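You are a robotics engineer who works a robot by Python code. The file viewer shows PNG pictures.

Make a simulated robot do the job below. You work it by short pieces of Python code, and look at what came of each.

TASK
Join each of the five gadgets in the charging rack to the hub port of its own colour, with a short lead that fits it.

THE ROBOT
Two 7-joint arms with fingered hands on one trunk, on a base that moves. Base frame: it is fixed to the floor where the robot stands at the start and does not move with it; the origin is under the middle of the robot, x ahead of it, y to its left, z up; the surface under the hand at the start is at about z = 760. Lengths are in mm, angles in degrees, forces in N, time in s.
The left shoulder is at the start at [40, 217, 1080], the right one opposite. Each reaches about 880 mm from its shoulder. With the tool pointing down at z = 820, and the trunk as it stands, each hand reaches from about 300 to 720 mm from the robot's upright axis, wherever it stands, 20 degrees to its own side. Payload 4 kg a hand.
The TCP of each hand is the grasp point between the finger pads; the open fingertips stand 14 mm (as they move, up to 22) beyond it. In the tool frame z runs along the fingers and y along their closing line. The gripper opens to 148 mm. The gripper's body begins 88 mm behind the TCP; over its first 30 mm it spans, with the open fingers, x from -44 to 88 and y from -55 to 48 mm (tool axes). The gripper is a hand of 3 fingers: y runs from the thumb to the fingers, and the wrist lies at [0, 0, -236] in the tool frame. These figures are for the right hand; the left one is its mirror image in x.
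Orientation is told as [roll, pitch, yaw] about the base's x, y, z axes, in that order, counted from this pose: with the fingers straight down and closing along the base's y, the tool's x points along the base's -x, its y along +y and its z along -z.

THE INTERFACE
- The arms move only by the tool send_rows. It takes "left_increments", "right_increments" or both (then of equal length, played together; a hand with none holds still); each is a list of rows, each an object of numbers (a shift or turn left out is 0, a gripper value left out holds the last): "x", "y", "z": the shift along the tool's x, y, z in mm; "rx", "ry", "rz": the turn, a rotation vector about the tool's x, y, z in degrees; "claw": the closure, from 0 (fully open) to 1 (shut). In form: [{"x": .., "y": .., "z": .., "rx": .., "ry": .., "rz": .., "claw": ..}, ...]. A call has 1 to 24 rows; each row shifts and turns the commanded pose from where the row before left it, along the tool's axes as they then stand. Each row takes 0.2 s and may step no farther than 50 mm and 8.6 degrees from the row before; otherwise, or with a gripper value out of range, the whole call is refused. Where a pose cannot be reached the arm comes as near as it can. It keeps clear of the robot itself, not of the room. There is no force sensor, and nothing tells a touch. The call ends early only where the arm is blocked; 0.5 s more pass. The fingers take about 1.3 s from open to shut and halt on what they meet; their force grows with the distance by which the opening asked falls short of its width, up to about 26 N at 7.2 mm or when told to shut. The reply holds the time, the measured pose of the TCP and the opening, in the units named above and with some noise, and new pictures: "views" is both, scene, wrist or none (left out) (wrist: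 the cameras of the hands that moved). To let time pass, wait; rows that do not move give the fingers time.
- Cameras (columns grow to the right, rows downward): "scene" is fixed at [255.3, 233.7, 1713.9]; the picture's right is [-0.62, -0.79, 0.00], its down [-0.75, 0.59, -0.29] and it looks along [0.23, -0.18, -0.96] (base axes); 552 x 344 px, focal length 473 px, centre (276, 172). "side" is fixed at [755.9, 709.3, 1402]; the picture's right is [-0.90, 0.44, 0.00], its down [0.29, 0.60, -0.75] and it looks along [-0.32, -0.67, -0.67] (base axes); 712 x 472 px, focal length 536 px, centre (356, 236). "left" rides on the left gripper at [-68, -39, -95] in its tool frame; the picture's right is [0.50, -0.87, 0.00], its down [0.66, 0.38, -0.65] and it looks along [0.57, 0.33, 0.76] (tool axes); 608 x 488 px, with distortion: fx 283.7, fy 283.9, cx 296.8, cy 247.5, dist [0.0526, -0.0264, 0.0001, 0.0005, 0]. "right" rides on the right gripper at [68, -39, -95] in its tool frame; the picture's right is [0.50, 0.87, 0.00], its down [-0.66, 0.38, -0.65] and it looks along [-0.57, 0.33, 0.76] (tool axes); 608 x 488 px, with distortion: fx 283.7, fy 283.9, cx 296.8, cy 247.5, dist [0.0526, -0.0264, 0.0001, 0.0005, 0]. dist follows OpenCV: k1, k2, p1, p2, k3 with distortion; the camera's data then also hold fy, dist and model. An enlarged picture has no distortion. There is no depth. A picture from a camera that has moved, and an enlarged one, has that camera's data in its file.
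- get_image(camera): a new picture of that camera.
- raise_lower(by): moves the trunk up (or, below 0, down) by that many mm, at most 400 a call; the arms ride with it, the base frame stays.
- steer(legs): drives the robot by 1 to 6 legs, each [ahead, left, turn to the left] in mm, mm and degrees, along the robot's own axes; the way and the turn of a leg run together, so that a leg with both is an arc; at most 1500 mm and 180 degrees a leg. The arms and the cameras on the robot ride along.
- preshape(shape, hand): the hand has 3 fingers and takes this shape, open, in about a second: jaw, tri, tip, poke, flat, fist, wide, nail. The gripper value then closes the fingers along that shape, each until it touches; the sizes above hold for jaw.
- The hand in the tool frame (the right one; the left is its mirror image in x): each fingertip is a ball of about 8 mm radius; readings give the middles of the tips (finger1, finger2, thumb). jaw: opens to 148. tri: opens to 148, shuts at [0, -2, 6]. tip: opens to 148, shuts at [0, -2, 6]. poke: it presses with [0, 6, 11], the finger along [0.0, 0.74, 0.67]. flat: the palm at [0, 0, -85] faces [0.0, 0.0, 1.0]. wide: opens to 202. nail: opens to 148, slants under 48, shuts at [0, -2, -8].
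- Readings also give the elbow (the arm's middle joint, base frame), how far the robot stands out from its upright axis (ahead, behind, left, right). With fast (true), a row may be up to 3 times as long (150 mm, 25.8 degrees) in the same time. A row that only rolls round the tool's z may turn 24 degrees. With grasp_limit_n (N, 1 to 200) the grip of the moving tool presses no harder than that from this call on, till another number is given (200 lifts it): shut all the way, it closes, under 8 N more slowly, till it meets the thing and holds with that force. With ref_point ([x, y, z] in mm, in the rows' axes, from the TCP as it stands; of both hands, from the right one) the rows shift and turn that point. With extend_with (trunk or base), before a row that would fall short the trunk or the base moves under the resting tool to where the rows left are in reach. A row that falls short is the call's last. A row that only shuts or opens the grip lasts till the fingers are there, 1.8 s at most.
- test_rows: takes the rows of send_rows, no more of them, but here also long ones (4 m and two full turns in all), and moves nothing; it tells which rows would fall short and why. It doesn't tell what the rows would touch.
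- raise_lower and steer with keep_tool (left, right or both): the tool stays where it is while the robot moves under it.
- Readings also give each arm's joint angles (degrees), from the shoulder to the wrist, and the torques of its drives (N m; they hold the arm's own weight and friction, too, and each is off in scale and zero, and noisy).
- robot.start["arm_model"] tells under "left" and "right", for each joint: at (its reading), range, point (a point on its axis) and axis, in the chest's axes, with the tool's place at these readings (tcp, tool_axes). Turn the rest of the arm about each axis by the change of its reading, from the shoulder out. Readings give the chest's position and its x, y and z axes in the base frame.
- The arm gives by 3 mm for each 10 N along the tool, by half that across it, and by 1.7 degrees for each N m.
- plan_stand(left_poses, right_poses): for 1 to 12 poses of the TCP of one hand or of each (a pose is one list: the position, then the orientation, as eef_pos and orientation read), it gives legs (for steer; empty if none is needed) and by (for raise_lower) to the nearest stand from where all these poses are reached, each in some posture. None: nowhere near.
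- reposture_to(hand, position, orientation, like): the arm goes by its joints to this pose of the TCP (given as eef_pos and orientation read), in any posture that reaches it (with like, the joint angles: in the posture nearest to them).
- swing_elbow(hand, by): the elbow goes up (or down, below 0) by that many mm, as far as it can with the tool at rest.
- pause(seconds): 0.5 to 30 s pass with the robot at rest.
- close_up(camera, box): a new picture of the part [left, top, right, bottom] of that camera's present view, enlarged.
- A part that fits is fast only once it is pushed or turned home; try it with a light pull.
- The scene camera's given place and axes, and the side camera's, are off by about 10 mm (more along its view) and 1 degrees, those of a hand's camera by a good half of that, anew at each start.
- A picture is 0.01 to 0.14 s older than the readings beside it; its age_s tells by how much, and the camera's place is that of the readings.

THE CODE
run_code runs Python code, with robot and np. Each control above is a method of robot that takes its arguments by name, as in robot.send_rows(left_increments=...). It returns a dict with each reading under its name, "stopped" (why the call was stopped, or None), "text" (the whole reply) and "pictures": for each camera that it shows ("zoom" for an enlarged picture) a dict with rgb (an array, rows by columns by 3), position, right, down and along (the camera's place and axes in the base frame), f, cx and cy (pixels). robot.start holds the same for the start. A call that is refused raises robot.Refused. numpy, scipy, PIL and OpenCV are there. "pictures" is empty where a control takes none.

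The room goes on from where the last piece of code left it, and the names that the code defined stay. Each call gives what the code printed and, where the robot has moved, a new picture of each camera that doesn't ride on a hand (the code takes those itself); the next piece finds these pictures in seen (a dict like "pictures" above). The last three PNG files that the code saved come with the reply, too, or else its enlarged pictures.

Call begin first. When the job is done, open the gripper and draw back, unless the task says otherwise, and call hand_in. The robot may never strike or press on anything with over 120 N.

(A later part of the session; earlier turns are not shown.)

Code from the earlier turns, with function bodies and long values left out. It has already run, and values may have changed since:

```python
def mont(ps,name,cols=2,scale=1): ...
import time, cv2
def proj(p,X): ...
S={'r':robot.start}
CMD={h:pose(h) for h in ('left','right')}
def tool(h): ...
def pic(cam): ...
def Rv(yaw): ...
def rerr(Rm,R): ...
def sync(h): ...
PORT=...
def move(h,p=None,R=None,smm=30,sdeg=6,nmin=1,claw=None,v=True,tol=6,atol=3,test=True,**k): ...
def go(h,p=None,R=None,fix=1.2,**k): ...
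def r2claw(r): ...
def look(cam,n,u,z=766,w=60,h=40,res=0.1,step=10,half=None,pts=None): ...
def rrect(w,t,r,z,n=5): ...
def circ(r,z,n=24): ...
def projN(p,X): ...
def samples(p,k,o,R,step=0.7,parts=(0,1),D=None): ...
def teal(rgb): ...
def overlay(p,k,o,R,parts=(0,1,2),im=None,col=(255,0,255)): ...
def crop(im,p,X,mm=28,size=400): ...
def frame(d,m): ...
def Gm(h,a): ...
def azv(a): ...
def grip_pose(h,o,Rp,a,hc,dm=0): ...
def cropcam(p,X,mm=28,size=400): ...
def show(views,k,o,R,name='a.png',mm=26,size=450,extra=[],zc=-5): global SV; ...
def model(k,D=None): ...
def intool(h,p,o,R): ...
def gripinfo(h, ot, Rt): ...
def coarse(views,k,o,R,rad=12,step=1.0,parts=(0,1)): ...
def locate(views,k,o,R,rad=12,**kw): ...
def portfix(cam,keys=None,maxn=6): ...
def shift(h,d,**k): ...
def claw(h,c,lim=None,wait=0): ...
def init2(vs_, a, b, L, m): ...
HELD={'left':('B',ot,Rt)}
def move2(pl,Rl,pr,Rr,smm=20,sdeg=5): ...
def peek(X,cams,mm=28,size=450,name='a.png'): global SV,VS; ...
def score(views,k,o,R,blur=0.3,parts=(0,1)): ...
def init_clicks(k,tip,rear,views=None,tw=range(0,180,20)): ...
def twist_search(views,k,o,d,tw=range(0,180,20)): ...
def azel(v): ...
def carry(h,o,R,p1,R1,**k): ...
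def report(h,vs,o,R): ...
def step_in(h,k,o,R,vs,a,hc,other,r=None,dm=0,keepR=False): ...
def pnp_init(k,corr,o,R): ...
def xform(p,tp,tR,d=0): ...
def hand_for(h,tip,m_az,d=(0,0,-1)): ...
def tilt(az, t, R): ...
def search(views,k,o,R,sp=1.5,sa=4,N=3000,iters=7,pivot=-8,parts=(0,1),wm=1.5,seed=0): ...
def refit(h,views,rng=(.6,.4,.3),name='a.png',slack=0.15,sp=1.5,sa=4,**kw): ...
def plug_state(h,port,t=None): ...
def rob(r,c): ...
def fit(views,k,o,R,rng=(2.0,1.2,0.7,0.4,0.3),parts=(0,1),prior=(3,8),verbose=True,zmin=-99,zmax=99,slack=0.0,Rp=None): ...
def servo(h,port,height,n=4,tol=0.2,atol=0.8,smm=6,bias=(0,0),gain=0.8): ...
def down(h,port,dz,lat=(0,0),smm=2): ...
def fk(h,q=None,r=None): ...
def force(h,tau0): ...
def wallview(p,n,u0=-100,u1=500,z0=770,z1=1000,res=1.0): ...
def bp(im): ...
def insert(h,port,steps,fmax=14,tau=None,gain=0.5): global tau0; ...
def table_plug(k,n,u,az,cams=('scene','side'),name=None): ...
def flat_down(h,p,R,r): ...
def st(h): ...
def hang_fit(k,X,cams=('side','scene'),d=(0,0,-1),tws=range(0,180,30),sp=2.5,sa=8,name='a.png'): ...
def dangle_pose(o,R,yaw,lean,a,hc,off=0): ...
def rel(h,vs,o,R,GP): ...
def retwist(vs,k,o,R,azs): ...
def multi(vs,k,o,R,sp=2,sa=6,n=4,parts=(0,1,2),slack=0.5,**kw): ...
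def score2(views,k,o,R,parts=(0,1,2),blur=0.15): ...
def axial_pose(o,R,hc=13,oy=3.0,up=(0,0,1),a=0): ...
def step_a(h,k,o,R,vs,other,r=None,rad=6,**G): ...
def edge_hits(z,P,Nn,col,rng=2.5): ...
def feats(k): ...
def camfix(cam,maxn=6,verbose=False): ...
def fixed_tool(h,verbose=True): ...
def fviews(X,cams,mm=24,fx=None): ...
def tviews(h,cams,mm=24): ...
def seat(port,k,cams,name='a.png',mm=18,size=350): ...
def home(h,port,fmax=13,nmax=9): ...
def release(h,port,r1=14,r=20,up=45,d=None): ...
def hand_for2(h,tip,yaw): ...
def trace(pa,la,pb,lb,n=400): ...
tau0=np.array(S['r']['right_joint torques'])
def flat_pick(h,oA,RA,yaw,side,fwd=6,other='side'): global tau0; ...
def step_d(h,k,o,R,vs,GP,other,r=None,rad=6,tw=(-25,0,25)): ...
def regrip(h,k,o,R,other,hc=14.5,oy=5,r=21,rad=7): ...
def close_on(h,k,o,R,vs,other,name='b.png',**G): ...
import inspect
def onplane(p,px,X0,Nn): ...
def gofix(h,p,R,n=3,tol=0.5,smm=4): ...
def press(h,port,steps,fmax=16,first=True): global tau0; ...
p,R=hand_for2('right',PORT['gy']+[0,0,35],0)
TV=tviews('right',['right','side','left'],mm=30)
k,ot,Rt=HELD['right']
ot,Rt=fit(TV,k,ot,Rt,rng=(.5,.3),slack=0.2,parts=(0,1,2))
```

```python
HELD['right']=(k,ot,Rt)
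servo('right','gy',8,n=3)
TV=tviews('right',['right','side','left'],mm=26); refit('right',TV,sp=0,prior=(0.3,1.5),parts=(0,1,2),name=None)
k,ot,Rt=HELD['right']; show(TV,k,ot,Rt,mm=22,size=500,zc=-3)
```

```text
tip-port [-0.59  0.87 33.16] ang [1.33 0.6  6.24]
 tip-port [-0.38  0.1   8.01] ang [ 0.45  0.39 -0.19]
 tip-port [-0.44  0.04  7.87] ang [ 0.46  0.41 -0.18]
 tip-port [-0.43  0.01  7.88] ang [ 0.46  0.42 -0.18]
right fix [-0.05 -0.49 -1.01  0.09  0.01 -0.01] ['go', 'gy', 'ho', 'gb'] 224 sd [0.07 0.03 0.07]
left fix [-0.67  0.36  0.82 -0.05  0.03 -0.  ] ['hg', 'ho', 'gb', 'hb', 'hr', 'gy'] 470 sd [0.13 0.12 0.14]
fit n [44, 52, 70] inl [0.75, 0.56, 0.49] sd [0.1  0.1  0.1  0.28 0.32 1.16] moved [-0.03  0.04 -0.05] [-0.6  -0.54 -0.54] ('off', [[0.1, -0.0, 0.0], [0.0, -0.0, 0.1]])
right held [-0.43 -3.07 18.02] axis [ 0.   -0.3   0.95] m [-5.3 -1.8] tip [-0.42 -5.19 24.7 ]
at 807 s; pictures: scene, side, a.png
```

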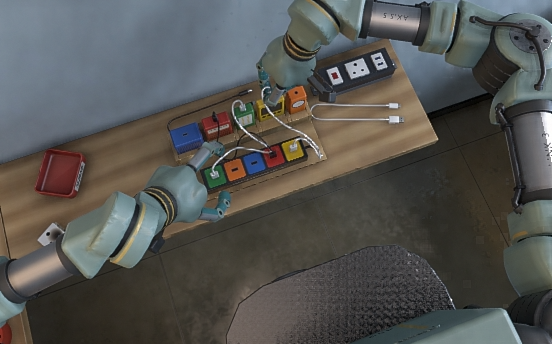

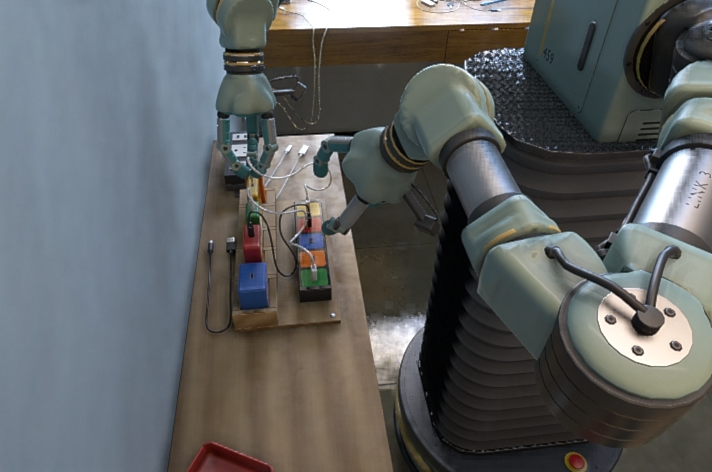

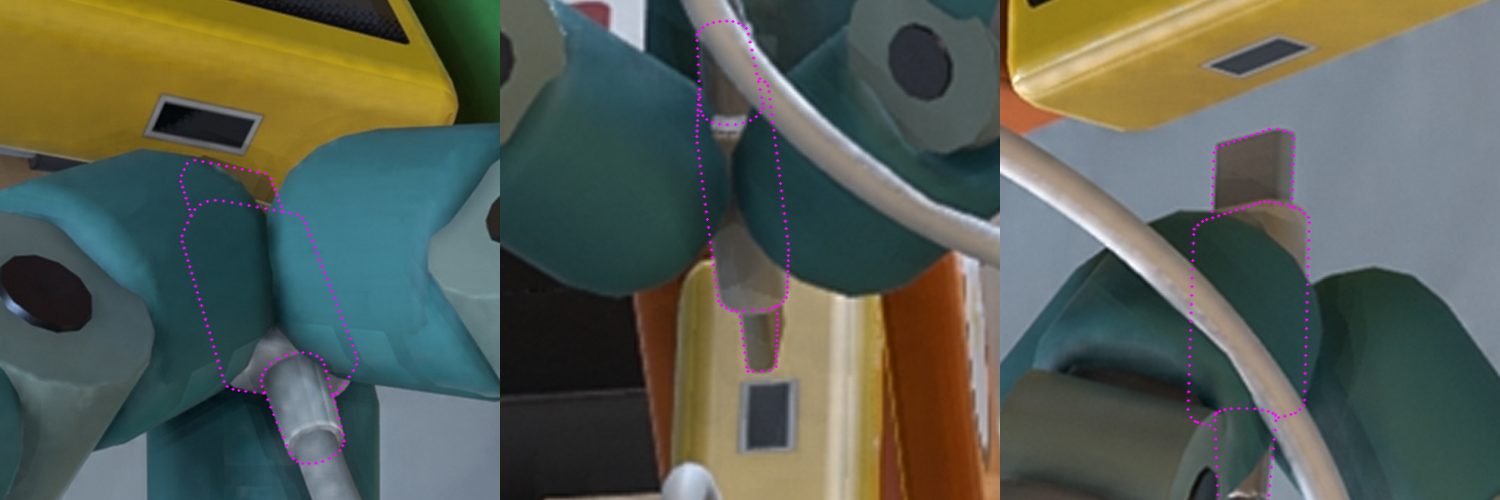

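```python
servo('right','gy',2.2,n=5,tol=0.3)
insert('right','gy',[2,2,2],fmax=4)
TV=tviews('right',['right','side','left'],mm=20); k,ot,Rt=HELD['right']; show(TV,k,ot,Rt,mm=16,size=450,zc=0)
```

```text
tip-port [-0.31  0.09  7.95] ang [ 0.98 -0.31  0.17]
 tip-port [ 1.54 -0.36  1.98] ang [-0.41 -0.17 -0.15]
 tip-port [ 0.45 -0.07  1.94] ang [-0.51 -0.19 -0.25]
 tip-port [-0.63  0.15  2.11] ang [-0.49 -0.19 -0.24]
 tip-port [ 0.09 -0.29  2.31] ang [-0.52 -0.18 -0.28]
 tip-port [ 0.15 -0.22  2.09] ang [-0.52 -0.17 -0.27]
down 2 tip-port [0.41 0.75 0.91] ang [-0.49 -0.21 -0.24] 5.9
   F [-0. -0. -0.]
down 2 tip-port [ 0.15 -0.44 -0.32] ang [-0.45 -0.06 -0.25] 5.9
   F [0.39 1.29 0.22]
down 2 tip-port [ 0.07 -0.06 -0.89] ang [-0.49 -0.2  -0.3 ] 5.9
   F [0.37 0.21 2.38]
right fix [-0.14  0.56 -0.01  0.04  0.1  -0.07] ['go', 'gy', 'ho', 'gb'] 202 sd [0.12 0.04 0.14]
left fix [-0.77  0.5   0.77 -0.07  0.    0.01] ['hg', 'ho', 'gb', 'hb', 'hr', 'gy'] 455 sd [0.14 0.12 0.14]
at 812 s; pictures: scene, side, a.png
```

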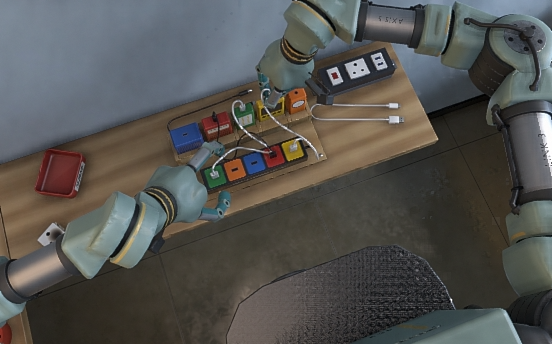

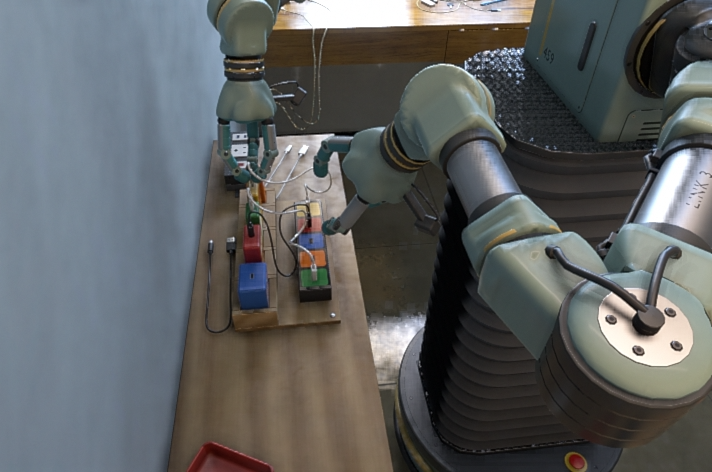

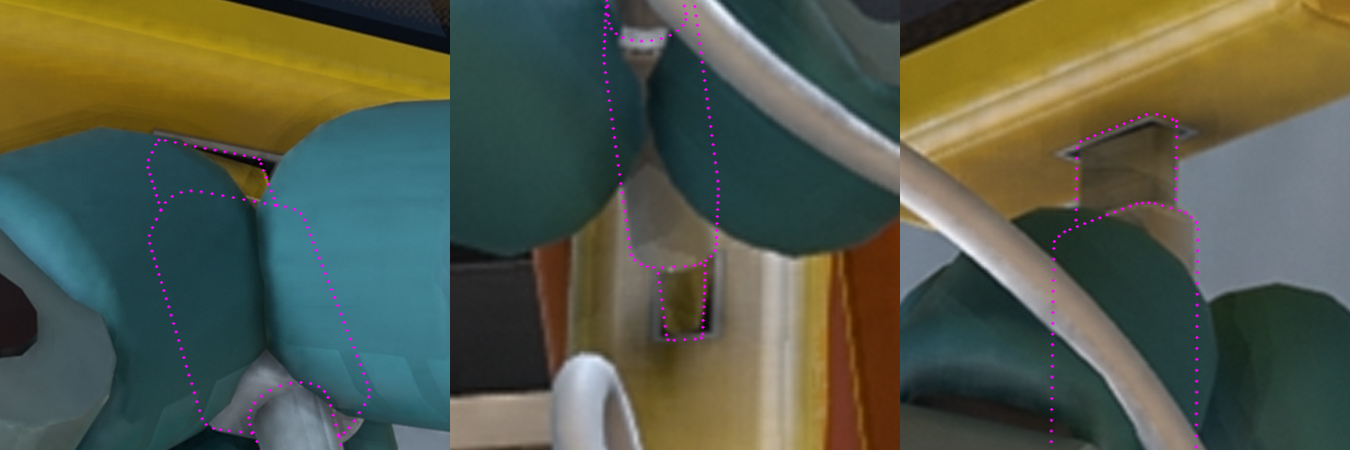

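```python
e=insert('right','gy',[2,2],tau=1,fmax=6)
claw('right',1,25,wait=2)
for i in range(6):
    e=insert('right','gy',[2.2],tau=1,gain=0.4); F=force('right',tau0)
    if (e[2]<-7 and F[2]>6) or F[2]>15: break
seat('gy','C',['right','side','left'],mm=16)
```

```text
down 2 tip-port [ 0.07  0.1  -1.28] ang [-0.46 -0.19 -0.36] 6.0
   F [0.61 0.49 4.72]
down 2 tip-port [ 0.34  0.14 -2.03] ang [-0.28 -0.43 -0.24] 6.1
   F [1.01 0.25 7.51]
right width 6.5 [[8.7, 4.2, 4.5], [-6.9, 4.0, 3.7], [0.0, -6.3, 3.6]]
down 2.2 tip-port [ 0.16 -0.13 -2.57] ang [-0.38 -0.51 -0.31] 6.2
   F [ 1.22 -0.02  9.69]
down 2.2 tip-port [ 0.15 -0.08 -2.83] ang [-0.34 -0.55 -0.29] 6.2
   F [ 0.47 -0.53 12.44]
down 2.2 tip-port [-0.11 -2.41 -7.44] ang [-0.34 -0.41 -0.41] 7.7
   F [ 0.02 -5.19 11.23]
right fix [ 0.48  1.16 -0.58  0.06 -0.   -0.07] ['go', 'hb', 'ho', 'gb'] 254 sd [0.11 0.03 0.12]
left fix [-0.82  0.26  0.59 -0.07  0.02  0.03] ['hg', 'ho', 'gb', 'hb', 'hr', 'gy'] 446 sd [0.14 0.13 0.14]
at 817 s; pictures: scene, side, a.png
```

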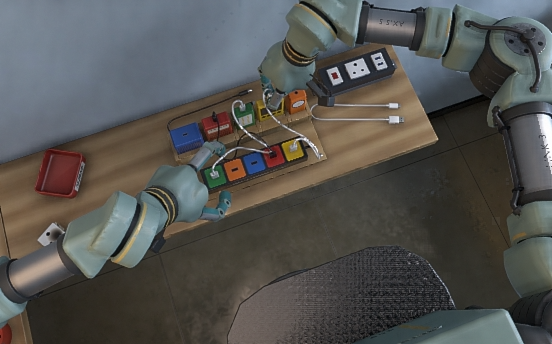

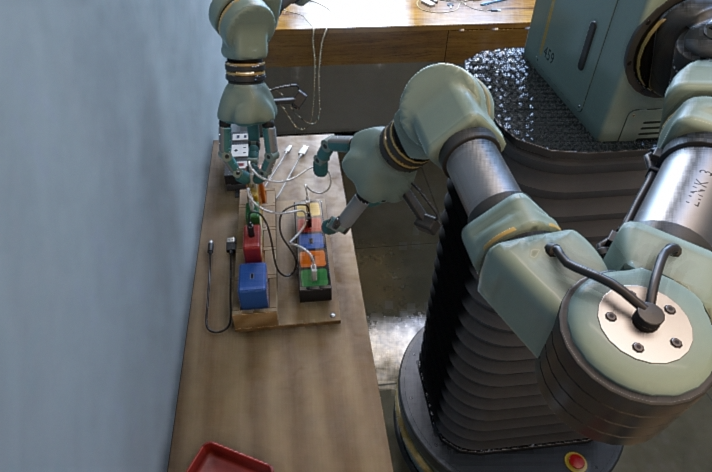

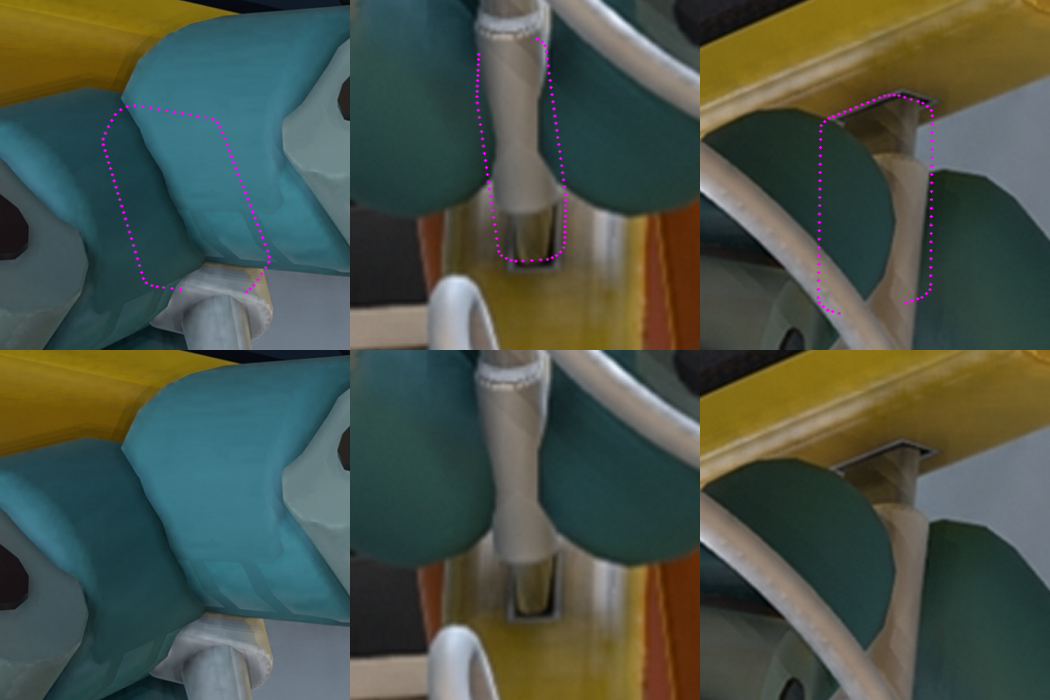

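```python
X=PORT['gy']; vs=fviews(X+[0,0,14],['right','side','left'],24)
o,R=X+[0,0.5,5],frame((0,-0.1,-1),azv(180))
o,R=multi(vs,'C',o,R,sp=1.2,sa=6,n=3,slack=0.2)
print(o-X,R[:,2],azel(R[:,1]),'tip',o+7*R[:,2]-X)
show(vs,'C',o,R,mm=22,size=500,zc=-10); st('right'); print(force('right',tau0))
```

```text
right fix [ 0.48  1.17 -0.57  0.06  0.   -0.08] ['go', 'hb', 'ho', 'gb'] 254 sd [0.11 0.03 0.12]
left fix [-0.83  0.3   0.59 -0.07  0.02  0.03] ['hg', 'ho', 'gb', 'hb', 'hr', 'gy'] 446 sd [0.14 0.13 0.14]
[2.17, 2.1, 2.07]
[0.45 0.66 5.92] [ 0.05  0.12 -0.99] [-160.7   -5.3] tip [ 0.82  1.52 -1.02]
right 7.7 [[8.7, -1.0, 4.8], [-8.0, 0.7, 4.4], [0.1, -3.1, 1.1]]
[ 0.02 -5.19 11.23]
at 817 s; pictures: a.png
```

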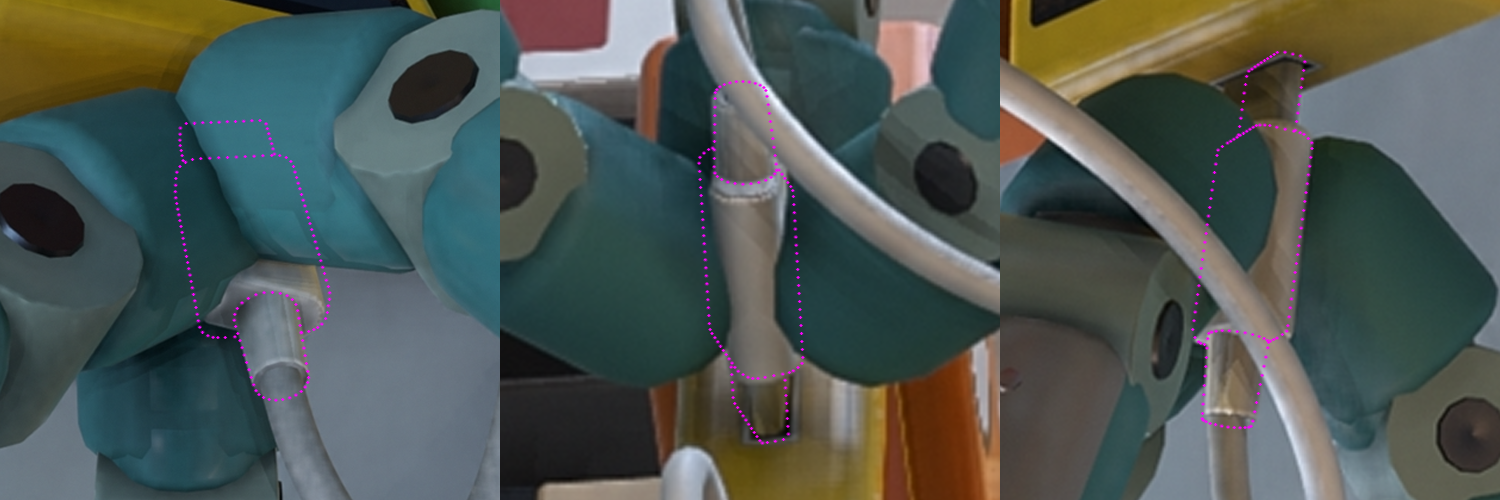

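```python
X=PORT['gy']
sv=[cropcam(p,X+[0,0,3],9,500) for p in fviews(X+[0,0,3],['side','left','scene'],9)]
ims=[]
for q in sv:
    im=q['rgb'].copy()
    for dz in (0,):
        for a,b in [(1.85,4.75),(1.85,-4.75),(-1.85,4.75),(-1.85,-4.75)]:
            c=proj(q,X+[a,b,dz]); cv2.circle(im,(int(c[0]),int(c[1])),2,(255,0,255),-1)
    for z in range(1,8):
        c=proj(q,X+[-1.25,4.15,z]); cv2.circle(im,(int(c[0]),int(c[1])),2,(0,255,0),-1)
    ims.append(im)
mont(ims,'a.png',cols=3)
```

```text
left fix [-0.83  0.29  0.59 -0.07  0.02  0.03] ['hg', 'ho', 'gb', 'hb', 'hr', 'gy'] 446 sd [0.14 0.13 0.14]
at 817 s; pictures: a.png
```

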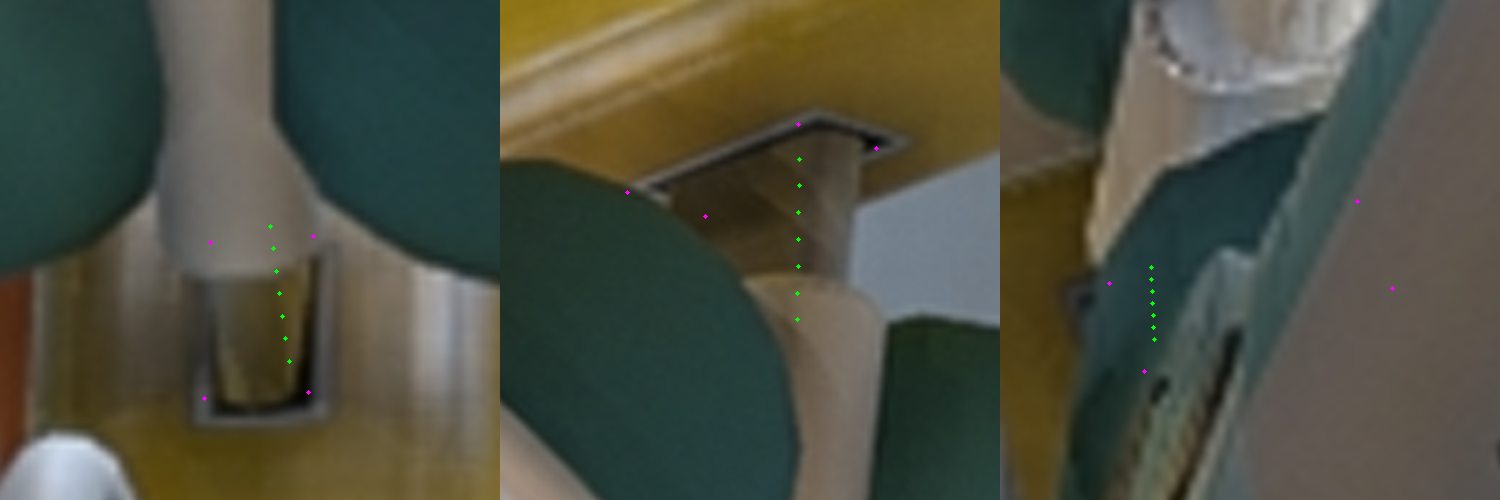

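```python
h='right'
for d in ([0,1.5,2],[0,1.5,2],[0,0.8,1.5]):
    CMD[h]=tool(h); move(h,CMD[h][0]+d,smm=2,v=False,test=False,tol=15,atol=6)
    print(plug_state(h,'gy')[0],force(h,tau0)); 
    if force(h,tau0)[2]<3: break
claw(h,1,8,wait=2); print(plug_state(h,'gy')[0],force(h,tau0))
seat('gy','C',['right','side','left'],mm=22)
```

```text
[ 0.01 -0.94 -6.88] [ 0.45 -5.31  8.98]
[-0.21  0.85 -6.15] [ 0.97 -4.5   7.76]
[-0.29  0.88 -6.  ] [ 1.38 -4.47  6.13]
right width 6.6 [[8.0, -0.6, 3.8], [-8.0, 0.7, 4.4], [-0.2, -6.7, 3.6]]
[-0.24  2.34 -5.68] [ 0.87 -3.38  5.92]
right fix [-0.83 -0.38 -0.79 -0.06  0.02  0.07] ['go', 'gy', 'ho', 'gb'] 186 sd [0.12 0.04 0.13]
left fix [-0.96  0.21  0.03  0.01 -0.   -0.05] ['hg', 'ho', 'gb', 'hb', 'hr', 'hy'] 486 sd [0.16 0.13 0.14]
at 820 s; pictures: scene, side, a.png
```

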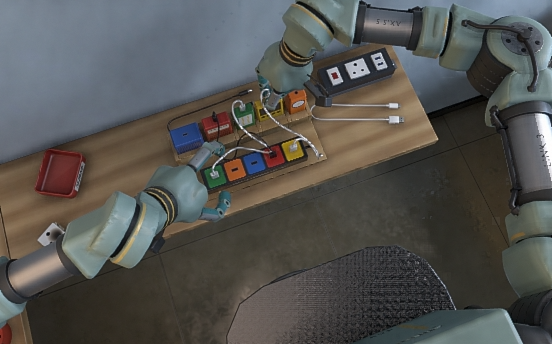

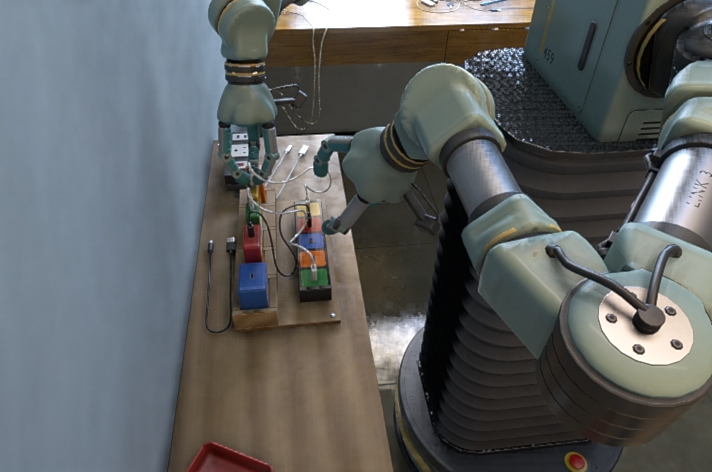

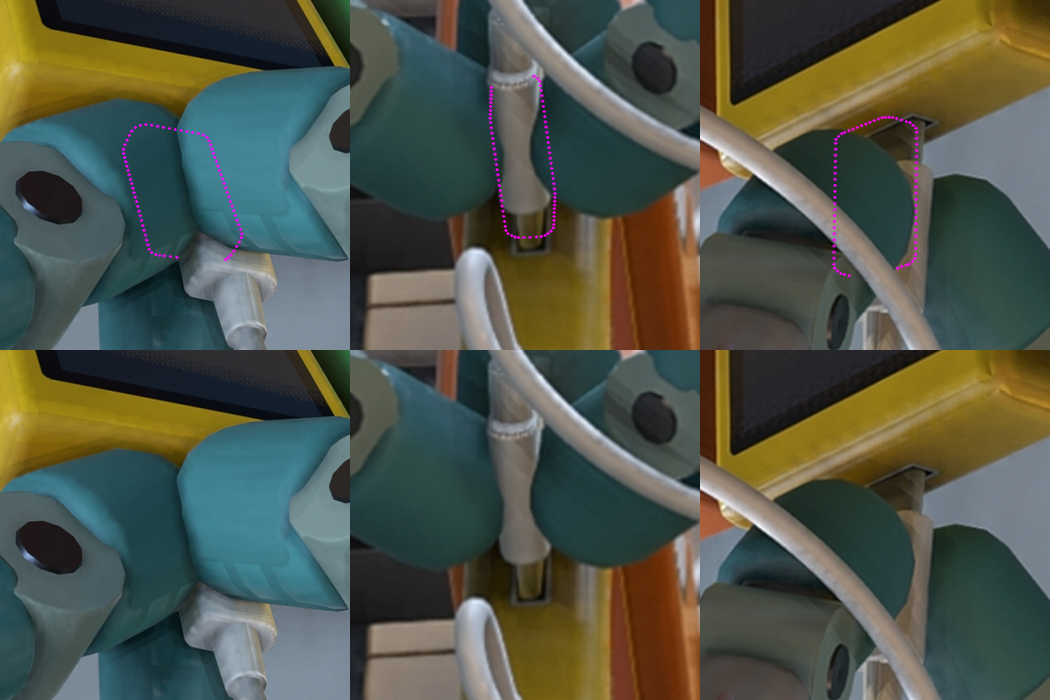

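```python
h='right'
CMD[h]=tool(h); move(h,CMD[h][0]+[0,0,1.5],smm=2,v=False,test=False,tol=15,atol=6); print(plug_state(h,'gy')[0],force(h,tau0))
claw(h,r2claw(13.5)); print(plug_state(h,'gy')[0],force(h,tau0))
seat('gy','C',['right','side','left'],mm=22)
```

```text
[-0.97  3.22 -5.12] [ 0.95 -2.27  3.96]
right width 10.3 [[11.1, -0.5, 3.6], [-10.8, 2.3, 3.9], [0.2, -8.9, 4.6]]
[-1.75  4.29 -7.69] [ 0.47  0.22 -1.27]
right fix [ 0.17  0.07  0.57  0.01  0.02 -0.03] ['go', 'ho', 'gb'] 184 sd [0.12 0.04 0.13]
left fix [-0.94  0.3  -0.03  0.01  0.   -0.06] ['hg', 'ho', 'gb', 'hb', 'hr', 'hy'] 485 sd [0.16 0.12 0.14]
at 822 s; pictures: scene, side, a.png
```

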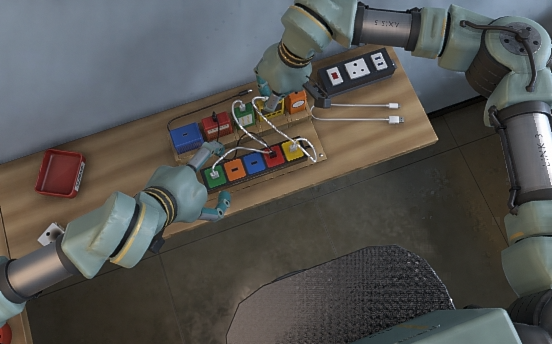

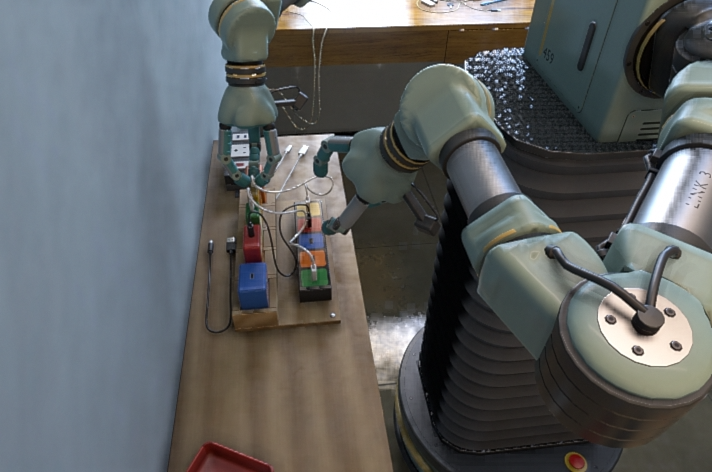

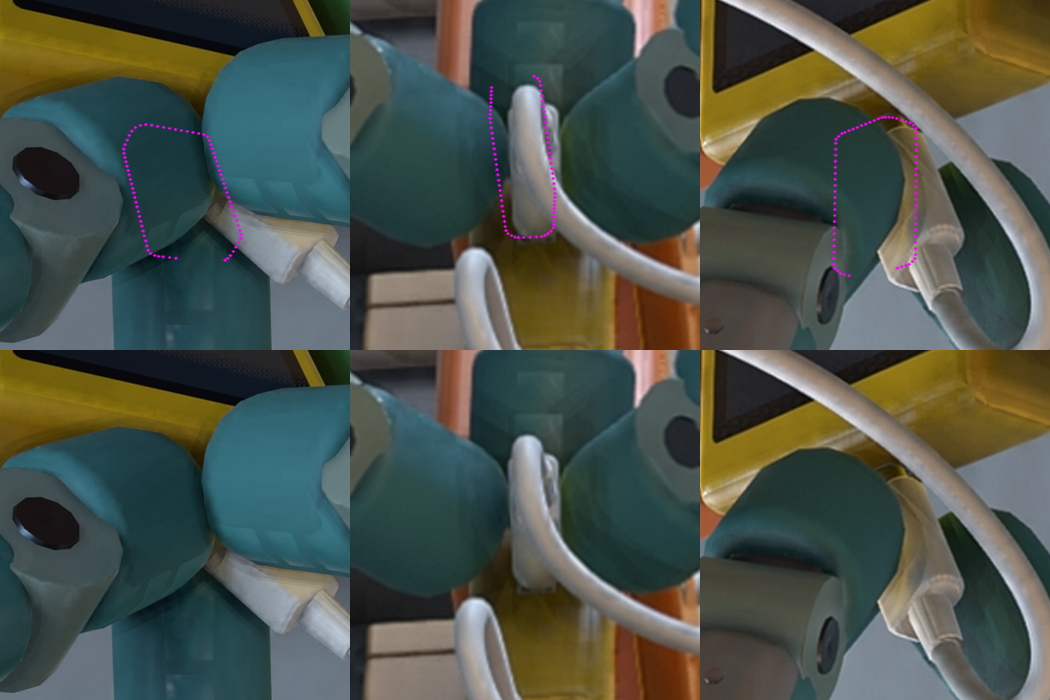

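```python
X=PORT['gy']; vs=fviews(X+[0,8,16],['right','side','left','scene'],30)
d=np.array([0,-np.sin(np.radians(30)),-np.cos(np.radians(30))])
R=frame(d,azv(180)); o=X+[0,0,-1.5]-7*d
o,R=multi(vs[:3],'C',o,R,sp=2,sa=7,n=3,slack=0.2)
print(o-X,R[:,2],azel(R[:,1]),'tip',o+7*R[:,2]-X)
SV=[cropcam(p,o-10*R[:,2],28,450) for p in vs]; mont([overlay(q,'C',o,R) for q in SV]+SV,'a.png',cols=4); st('right'); print(fixed_tool('right',verbose=False)[0]-X)
```

```text
right fix [ 0.18  0.08  0.58  0.01  0.03 -0.03] ['go', 'ho', 'gb'] 184 sd [0.12 0.04 0.13]
left fix [-0.95  0.3  -0.03  0.01  0.   -0.06] ['hg', 'ho', 'gb', 'hb', 'hr', 'hy'] 485 sd [0.16 0.12 0.14]
[3.44, 3.44, 3.42]
[-1.6   3.33  4.95] [ 0.06 -0.55 -0.83] [-179.6   -4.1] tip [-1.16 -0.52 -0.88]
right 10.3 [[11.1, -0.5, 3.6], [-10.8, 2.3, 3.9], [0.2, -8.9, 4.6]]
[-2.49  2.12 17.51]
at 822 s; pictures: a.png
```

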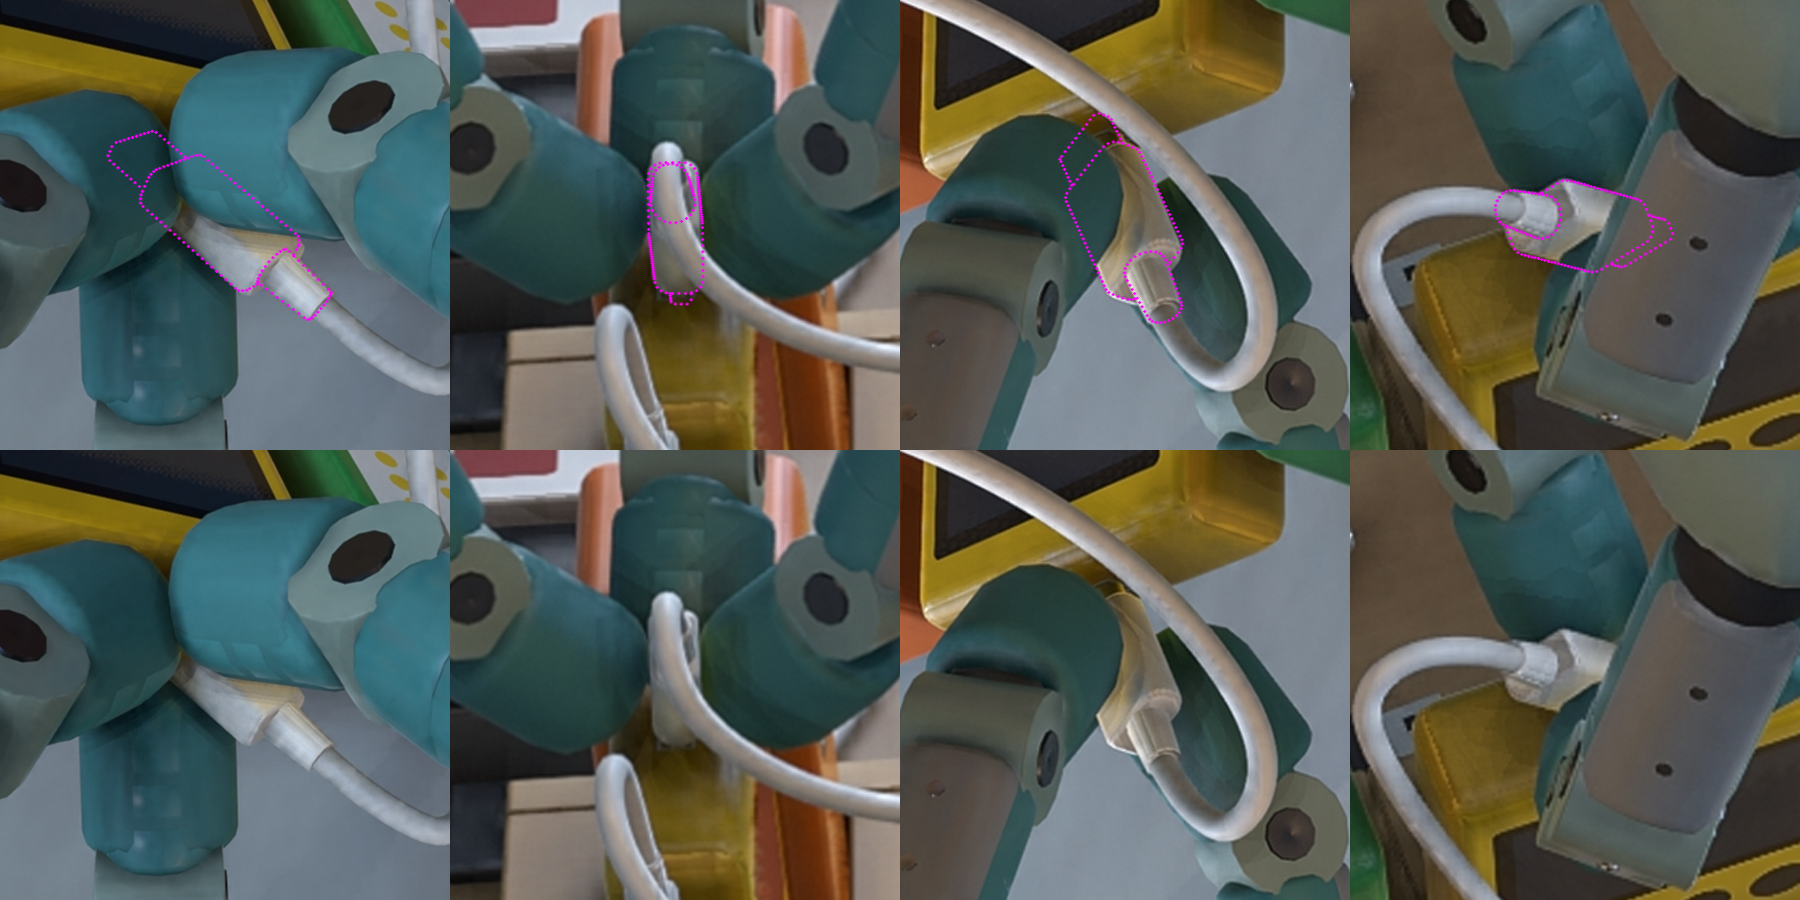

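```python
h='right'; oP,RP=o.copy(),R.copy(); ax=RP[:,2]
def lean_u(a,yaw=0): return tilt(-90,a,Rv(yaw))   # hand body leans toward +u by a
def place(h,c,R,n=2,tol=0.6):
    p=np.array(c,float)-R@np.array([0,0,5.5])
    for i in range(n):
        tp,tR=fixed_tool(h,verbose=False)[:2]
        if np.linalg.norm(p-tp)<tol and np.linalg.norm(rerr(tR,R))<1: break
        CMD[h]=(tp,tR); move(h,p,R,smm=2.5,sdeg=3,v=False,tol=10)
    tp,tR=fixed_tool(h,verbose=False)[:2]; print(h,'centre err',tp-p,rerr(tR,R),'j',S['r'][h+'_joint angles'],S['r'][h+'_fingertips']); sync(h)
yv=np.cross(ax,[1,0,0]); yv*=np.sign(yv[1]); print(yv)
CMD[h]=tool(h); move(h,CMD[h][0]+[0,0.5,2],smm=2,v=False,test=False,tol=15); claw(h,r2claw(15.5))
place(h,oP-15*ax-2.5*yv,lean_u(0),n=1)
def chk(mm=28,cams=('right','side','left','scene')):
    global oP,RP,ax,SV
    vs=fviews(oP-10*RP[:,2],list(cams),mm+2)
    oP,RP=multi(vs[:3],'C',oP,RP,sp=1.5,sa=5,n=2,slack=0.2); ax=RP[:,2]
    print(oP-X,ax,azel(RP[:,1]),'tip',oP+7*ax-X)
    SV=[cropcam(p,oP-10*ax,mm,420) for p in vs]; mont([overlay(q,'C',oP,RP) for q in SV],'a.png',cols=4)
chk()
```

```text
[-0.    0.83 -0.55]
right width 15.4 [[13.1, 7.0, 6.0], [-13.2, 7.4, 5.8], [0.5, -15.3, 4.5]]
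right centre err [0.18 0.07 1.3 ] [ 0.14 -0.2   0.21] j [92.5, 14.0, -100.7, 78.2, -115.0, 96.3, 124.3] [[13.1, 7.0, 6.0], [-12.8, 7.9, 6.1], [0.2, -15.0, 6.3]]
right fix [ 0.92 -0.    0.35 -0.01  0.07 -0.  ] ['gy', 'go', 'hr', 'hb', 'ho'] 327 sd [0.1  0.07 0.13]
left fix [-0.61 -0.75  0.1  -0.07  0.08  0.02] ['hg', 'ho', 'gb', 'hb', 'hr', 'gy'] 434 sd [0.15 0.14 0.14]
[3.43, 3.39]
[-0.64  4.35  5.48] [ 0.04 -0.76 -0.65] [-178.1   -1.3] tip [-0.35 -0.94  0.9 ]
at 825 s; pictures: scene, side, a.png
```

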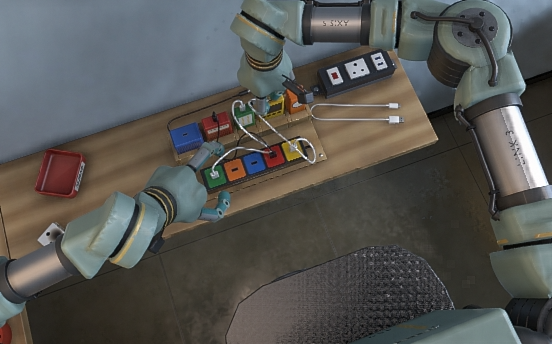

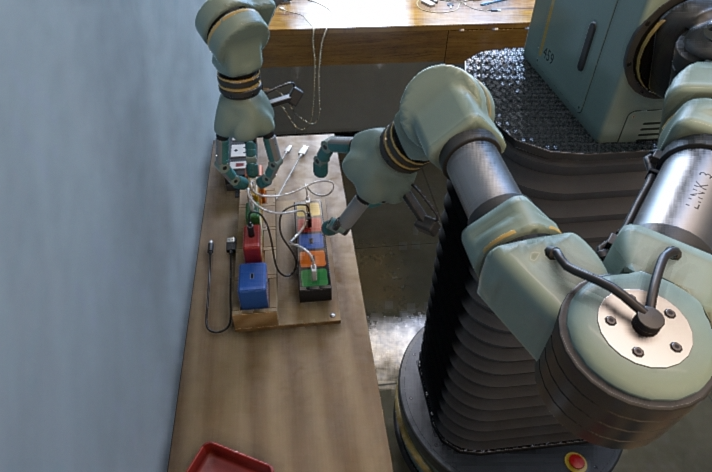

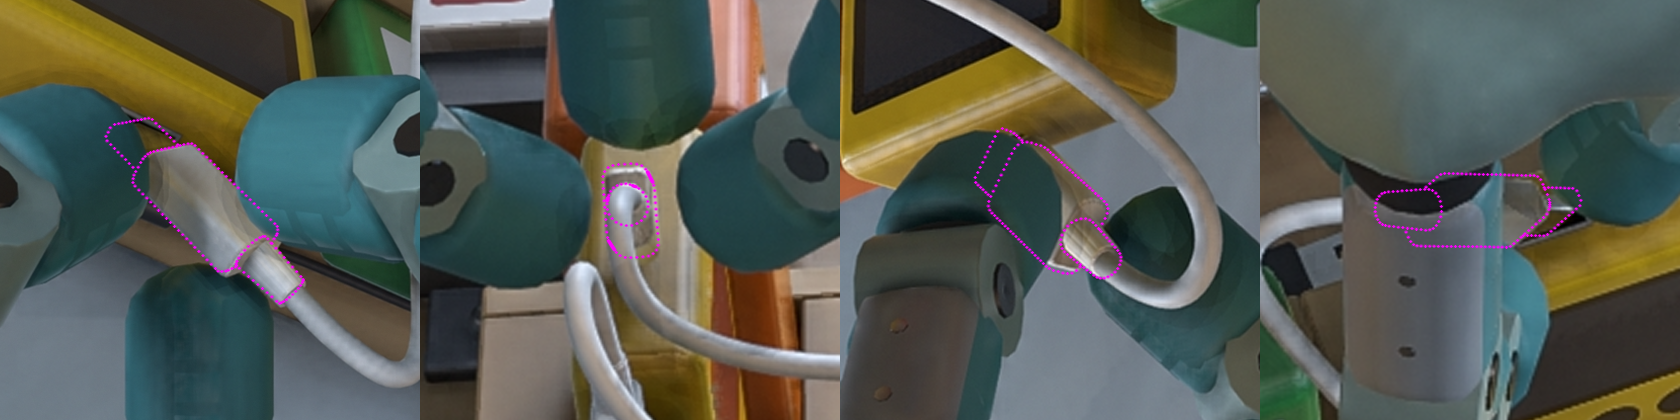

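```python
print([j['range'] for j in robot.start['arm_model']['right']['joints']] if 'joints' in robot.start['arm_model']['right'] else robot.start['arm_model']['right'].keys())
yv=np.cross(ax,[1,0,0]); yv*=np.sign(yv[1]); yv/=np.linalg.norm(yv)
place(h,oP-21*ax-3*yv,lean_u(20),n=1)
place(h,oP-24.5*ax-1.0*yv,lean_u(36),n=2)
chk()
```

```text
dict_keys(['at', 'range', 'point', 'axis', 'slides', 'tcp', 'tool_axes'])
right centre err [ 0.29 -0.02 -1.08] [0.2  0.33 0.17] j [96.8, -2.1, -113.4, 64.4, -117.3, 109.1, 118.5] [[13.1, 7.0, 6.0], [-12.8, 7.9, 6.1], [0.2, -15.0, 6.3]]
right centre err [ 0.33 -0.69 -0.12] [-0.09 -0.2   0.02] j [95.0, -14.6, -122.3, 49.8, -124.8, 123.1, 107.5] [[13.1, 7.0, 6.0], [-12.8, 7.9, 6.1], [0.2, -15.0, 6.3]]
right fix [-0.29  1.88  0.56 -0.15  0.16  0.12] ['gy', 'go', 'hb', 'hr', 'hy', 'gb'] 260 sd [0.05 0.06 0.06]
left fix [-0.67 -0.49 -0.07 -0.12  0.05  0.01] ['hg', 'ho', 'gb', 'hb', 'hr', 'hy'] 484 sd [0.16 0.12 0.14]
numpy/_core/fromnumeric.py:3860: RuntimeWarning: Mean of empty slice.
  return _methods._mean(a, axis=axis, dtype=dtype,
numpy/_core/_methods.py:144: RuntimeWarning: invalid value encountered in scalar divide
  ret = ret.dtype.type(ret / rcount)
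[2.11, 2.07]
[-0.97  6.08  6.29] [ 0.03 -0.75 -0.66] [177.3  -5.4] tip [-0.77  0.85  1.65]
at 831 s; pictures: scene, side, a.png
```

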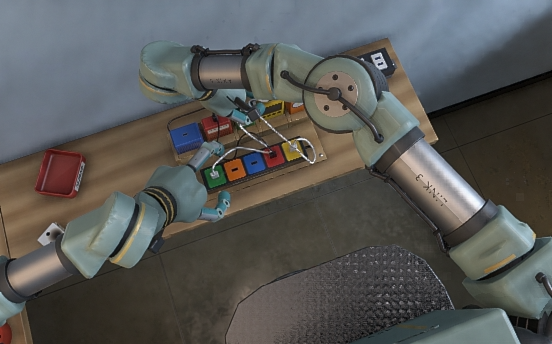

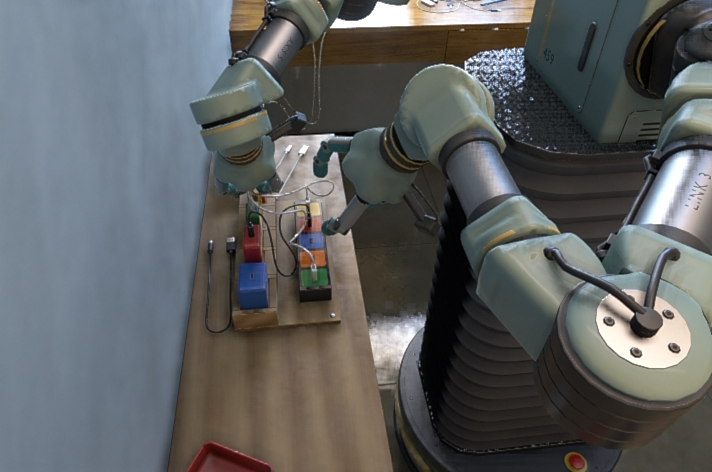

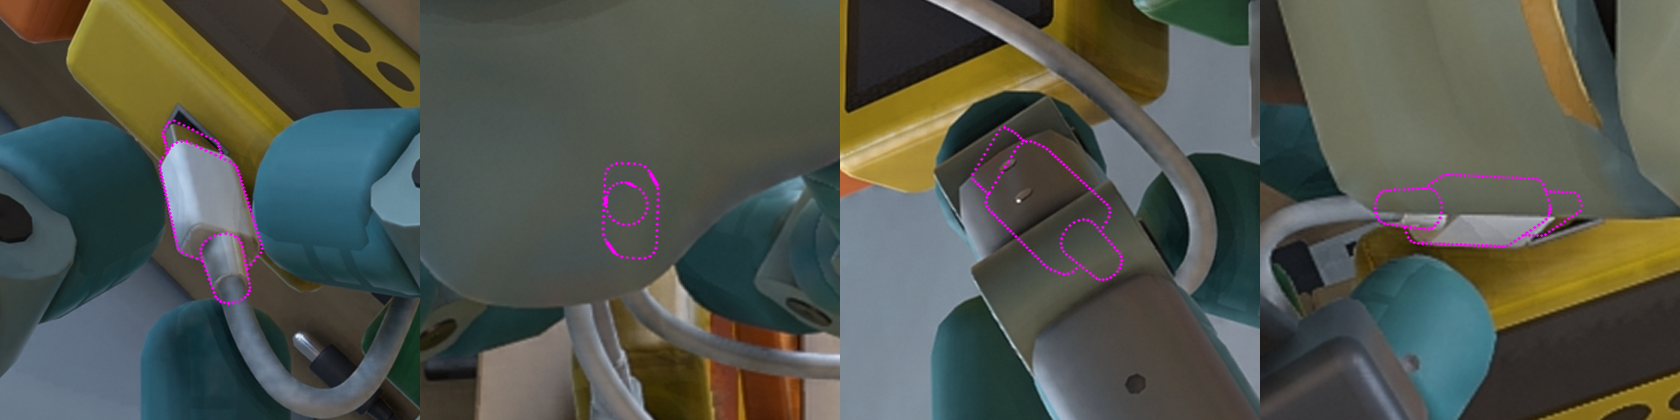

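```python
oP=X+[-0.64,4.35,5.48]; ax=np.array([0.04,-0.76,-0.65]); ax/=np.linalg.norm(ax); RP=frame(ax,azv(182))
claw(h,r2claw(11.5),4)
v1=peek(oP-15*ax,['right'],mm=26,name=None); a=SV[0]
claw(h,1,6,wait=2)
v2=peek(oP-15*ax,['right','scene','left'],mm=26,name=None); mont([a]+SV,'a.png',cols=4)
```

```text
right width 9.3 [[8.0, 5.2, 4.3], [-8.8, 4.2, 4.3], [-0.5, -8.5, 4.9]]
right width 8.6 [[7.8, 3.7, 4.7], [-8.1, 3.8, 3.4], [-0.6, -8.2, 4.5]]
at 833 s; pictures: scene, side, a.png
```

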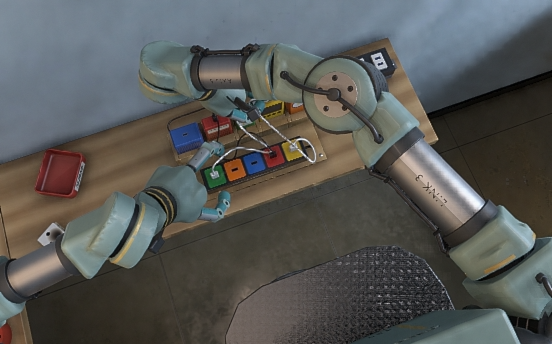

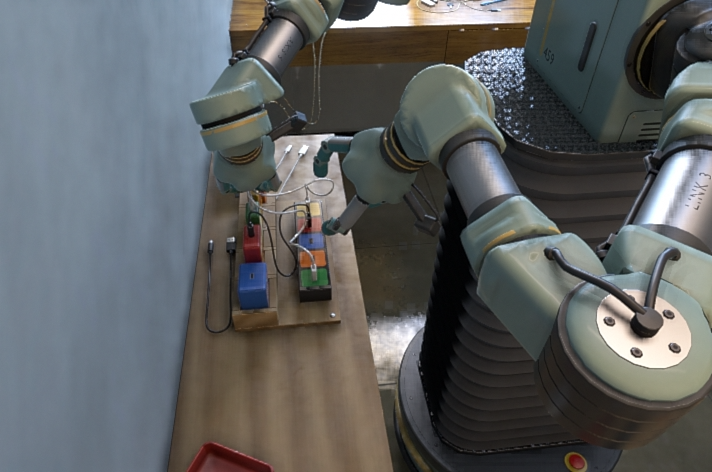

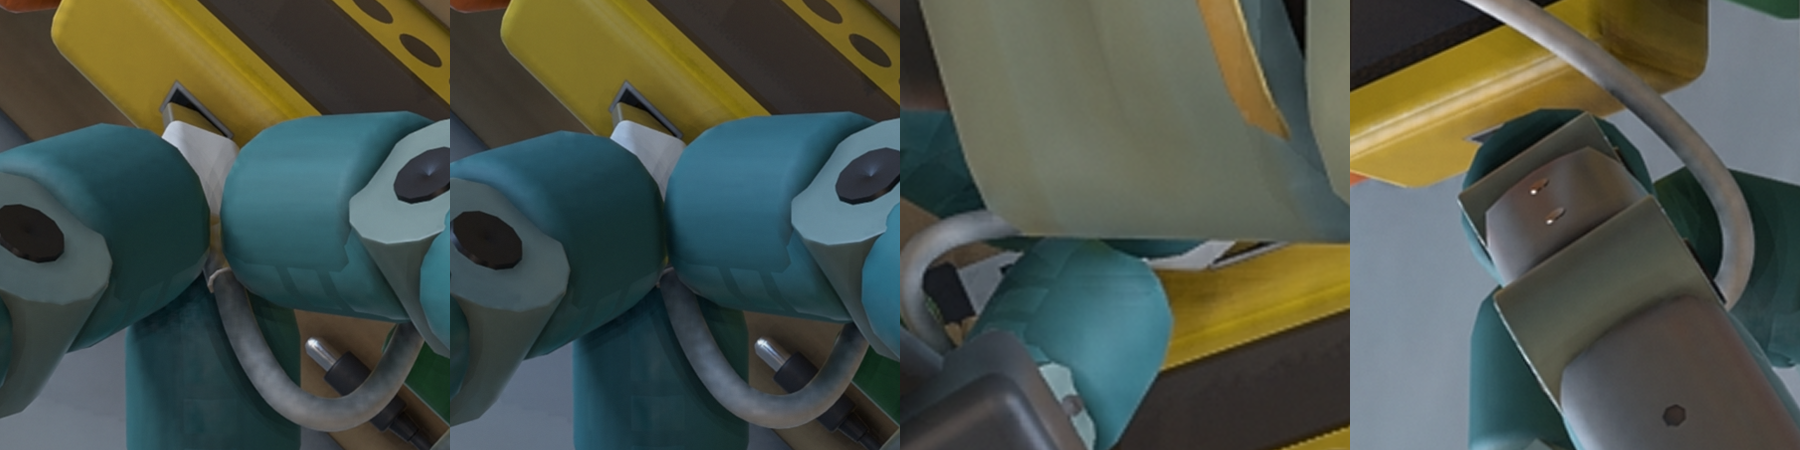

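```python
claw(h,1,10,wait=2)
tp,tR=fixed_tool(h,verbose=False)[:2]
HELD[h]=('C',tR.T@(oP-tp),tR.T@RP); print(HELD[h][1],HELD[h][2][:,2])
sync(h); move(h,CMD[h][0]+[0,3,7],smm=2,v=False,test=False)
k,ot,Rt=HELD[h]; tipt=ot+Rt[:,2]*7
for a in (24,12,0):
    Rn=lean_u(a); sync(h); move(h,X+[0,1,9]-Rn@tipt,Rn,smm=3,sdeg=3,v=False)
st(h)
TV=tviews('right',['right','side','left'],mm=30)
ot,Rt=multi(TV,k,ot,Rt,sp=2.5,sa=9,n=4,slack=0.2); print(ot,Rt[:,2],azel(Rt[:,1]))
SV=[cropcam(p,ot-5*Rt[:,2],24,450) for p in TV]; mont([overlay(q,'C',ot,Rt) for q in SV]+SV,'a.png',cols=3)
```

```text
right width 7.0 [[8.0, 2.2, 4.7], [-8.7, 1.6, 4.2], [-0.4, -6.1, 3.7]]
[-0.85 -3.77 29.32] [-0.04 -0.23  0.97]
right 5.7 [[8.0, 2.2, 4.7], [-7.9, 0.7, 4.3], [-0.2, -4.4, 2.8]]
right fix [-0.43 -0.51 -0.23  0.1   0.21  0.05] ['gy', 'go', 'hb', 'ho', 'gb'] 356 sd [0.08 0.04 0.08]
left fix [-0.85 -0.51 -0.14 -0.14  0.01  0.02] ['hg', 'ho', 'gb', 'hb', 'hr', 'gy'] 471 sd [0.14 0.13 0.14]
[2.75, 2.66, 2.63, 2.58]
[-0.64 -0.65 29.15] [-0.03 -0.01  1.  ] [-3.1  1.7]
at 839 s; pictures: scene, side, a.png
```

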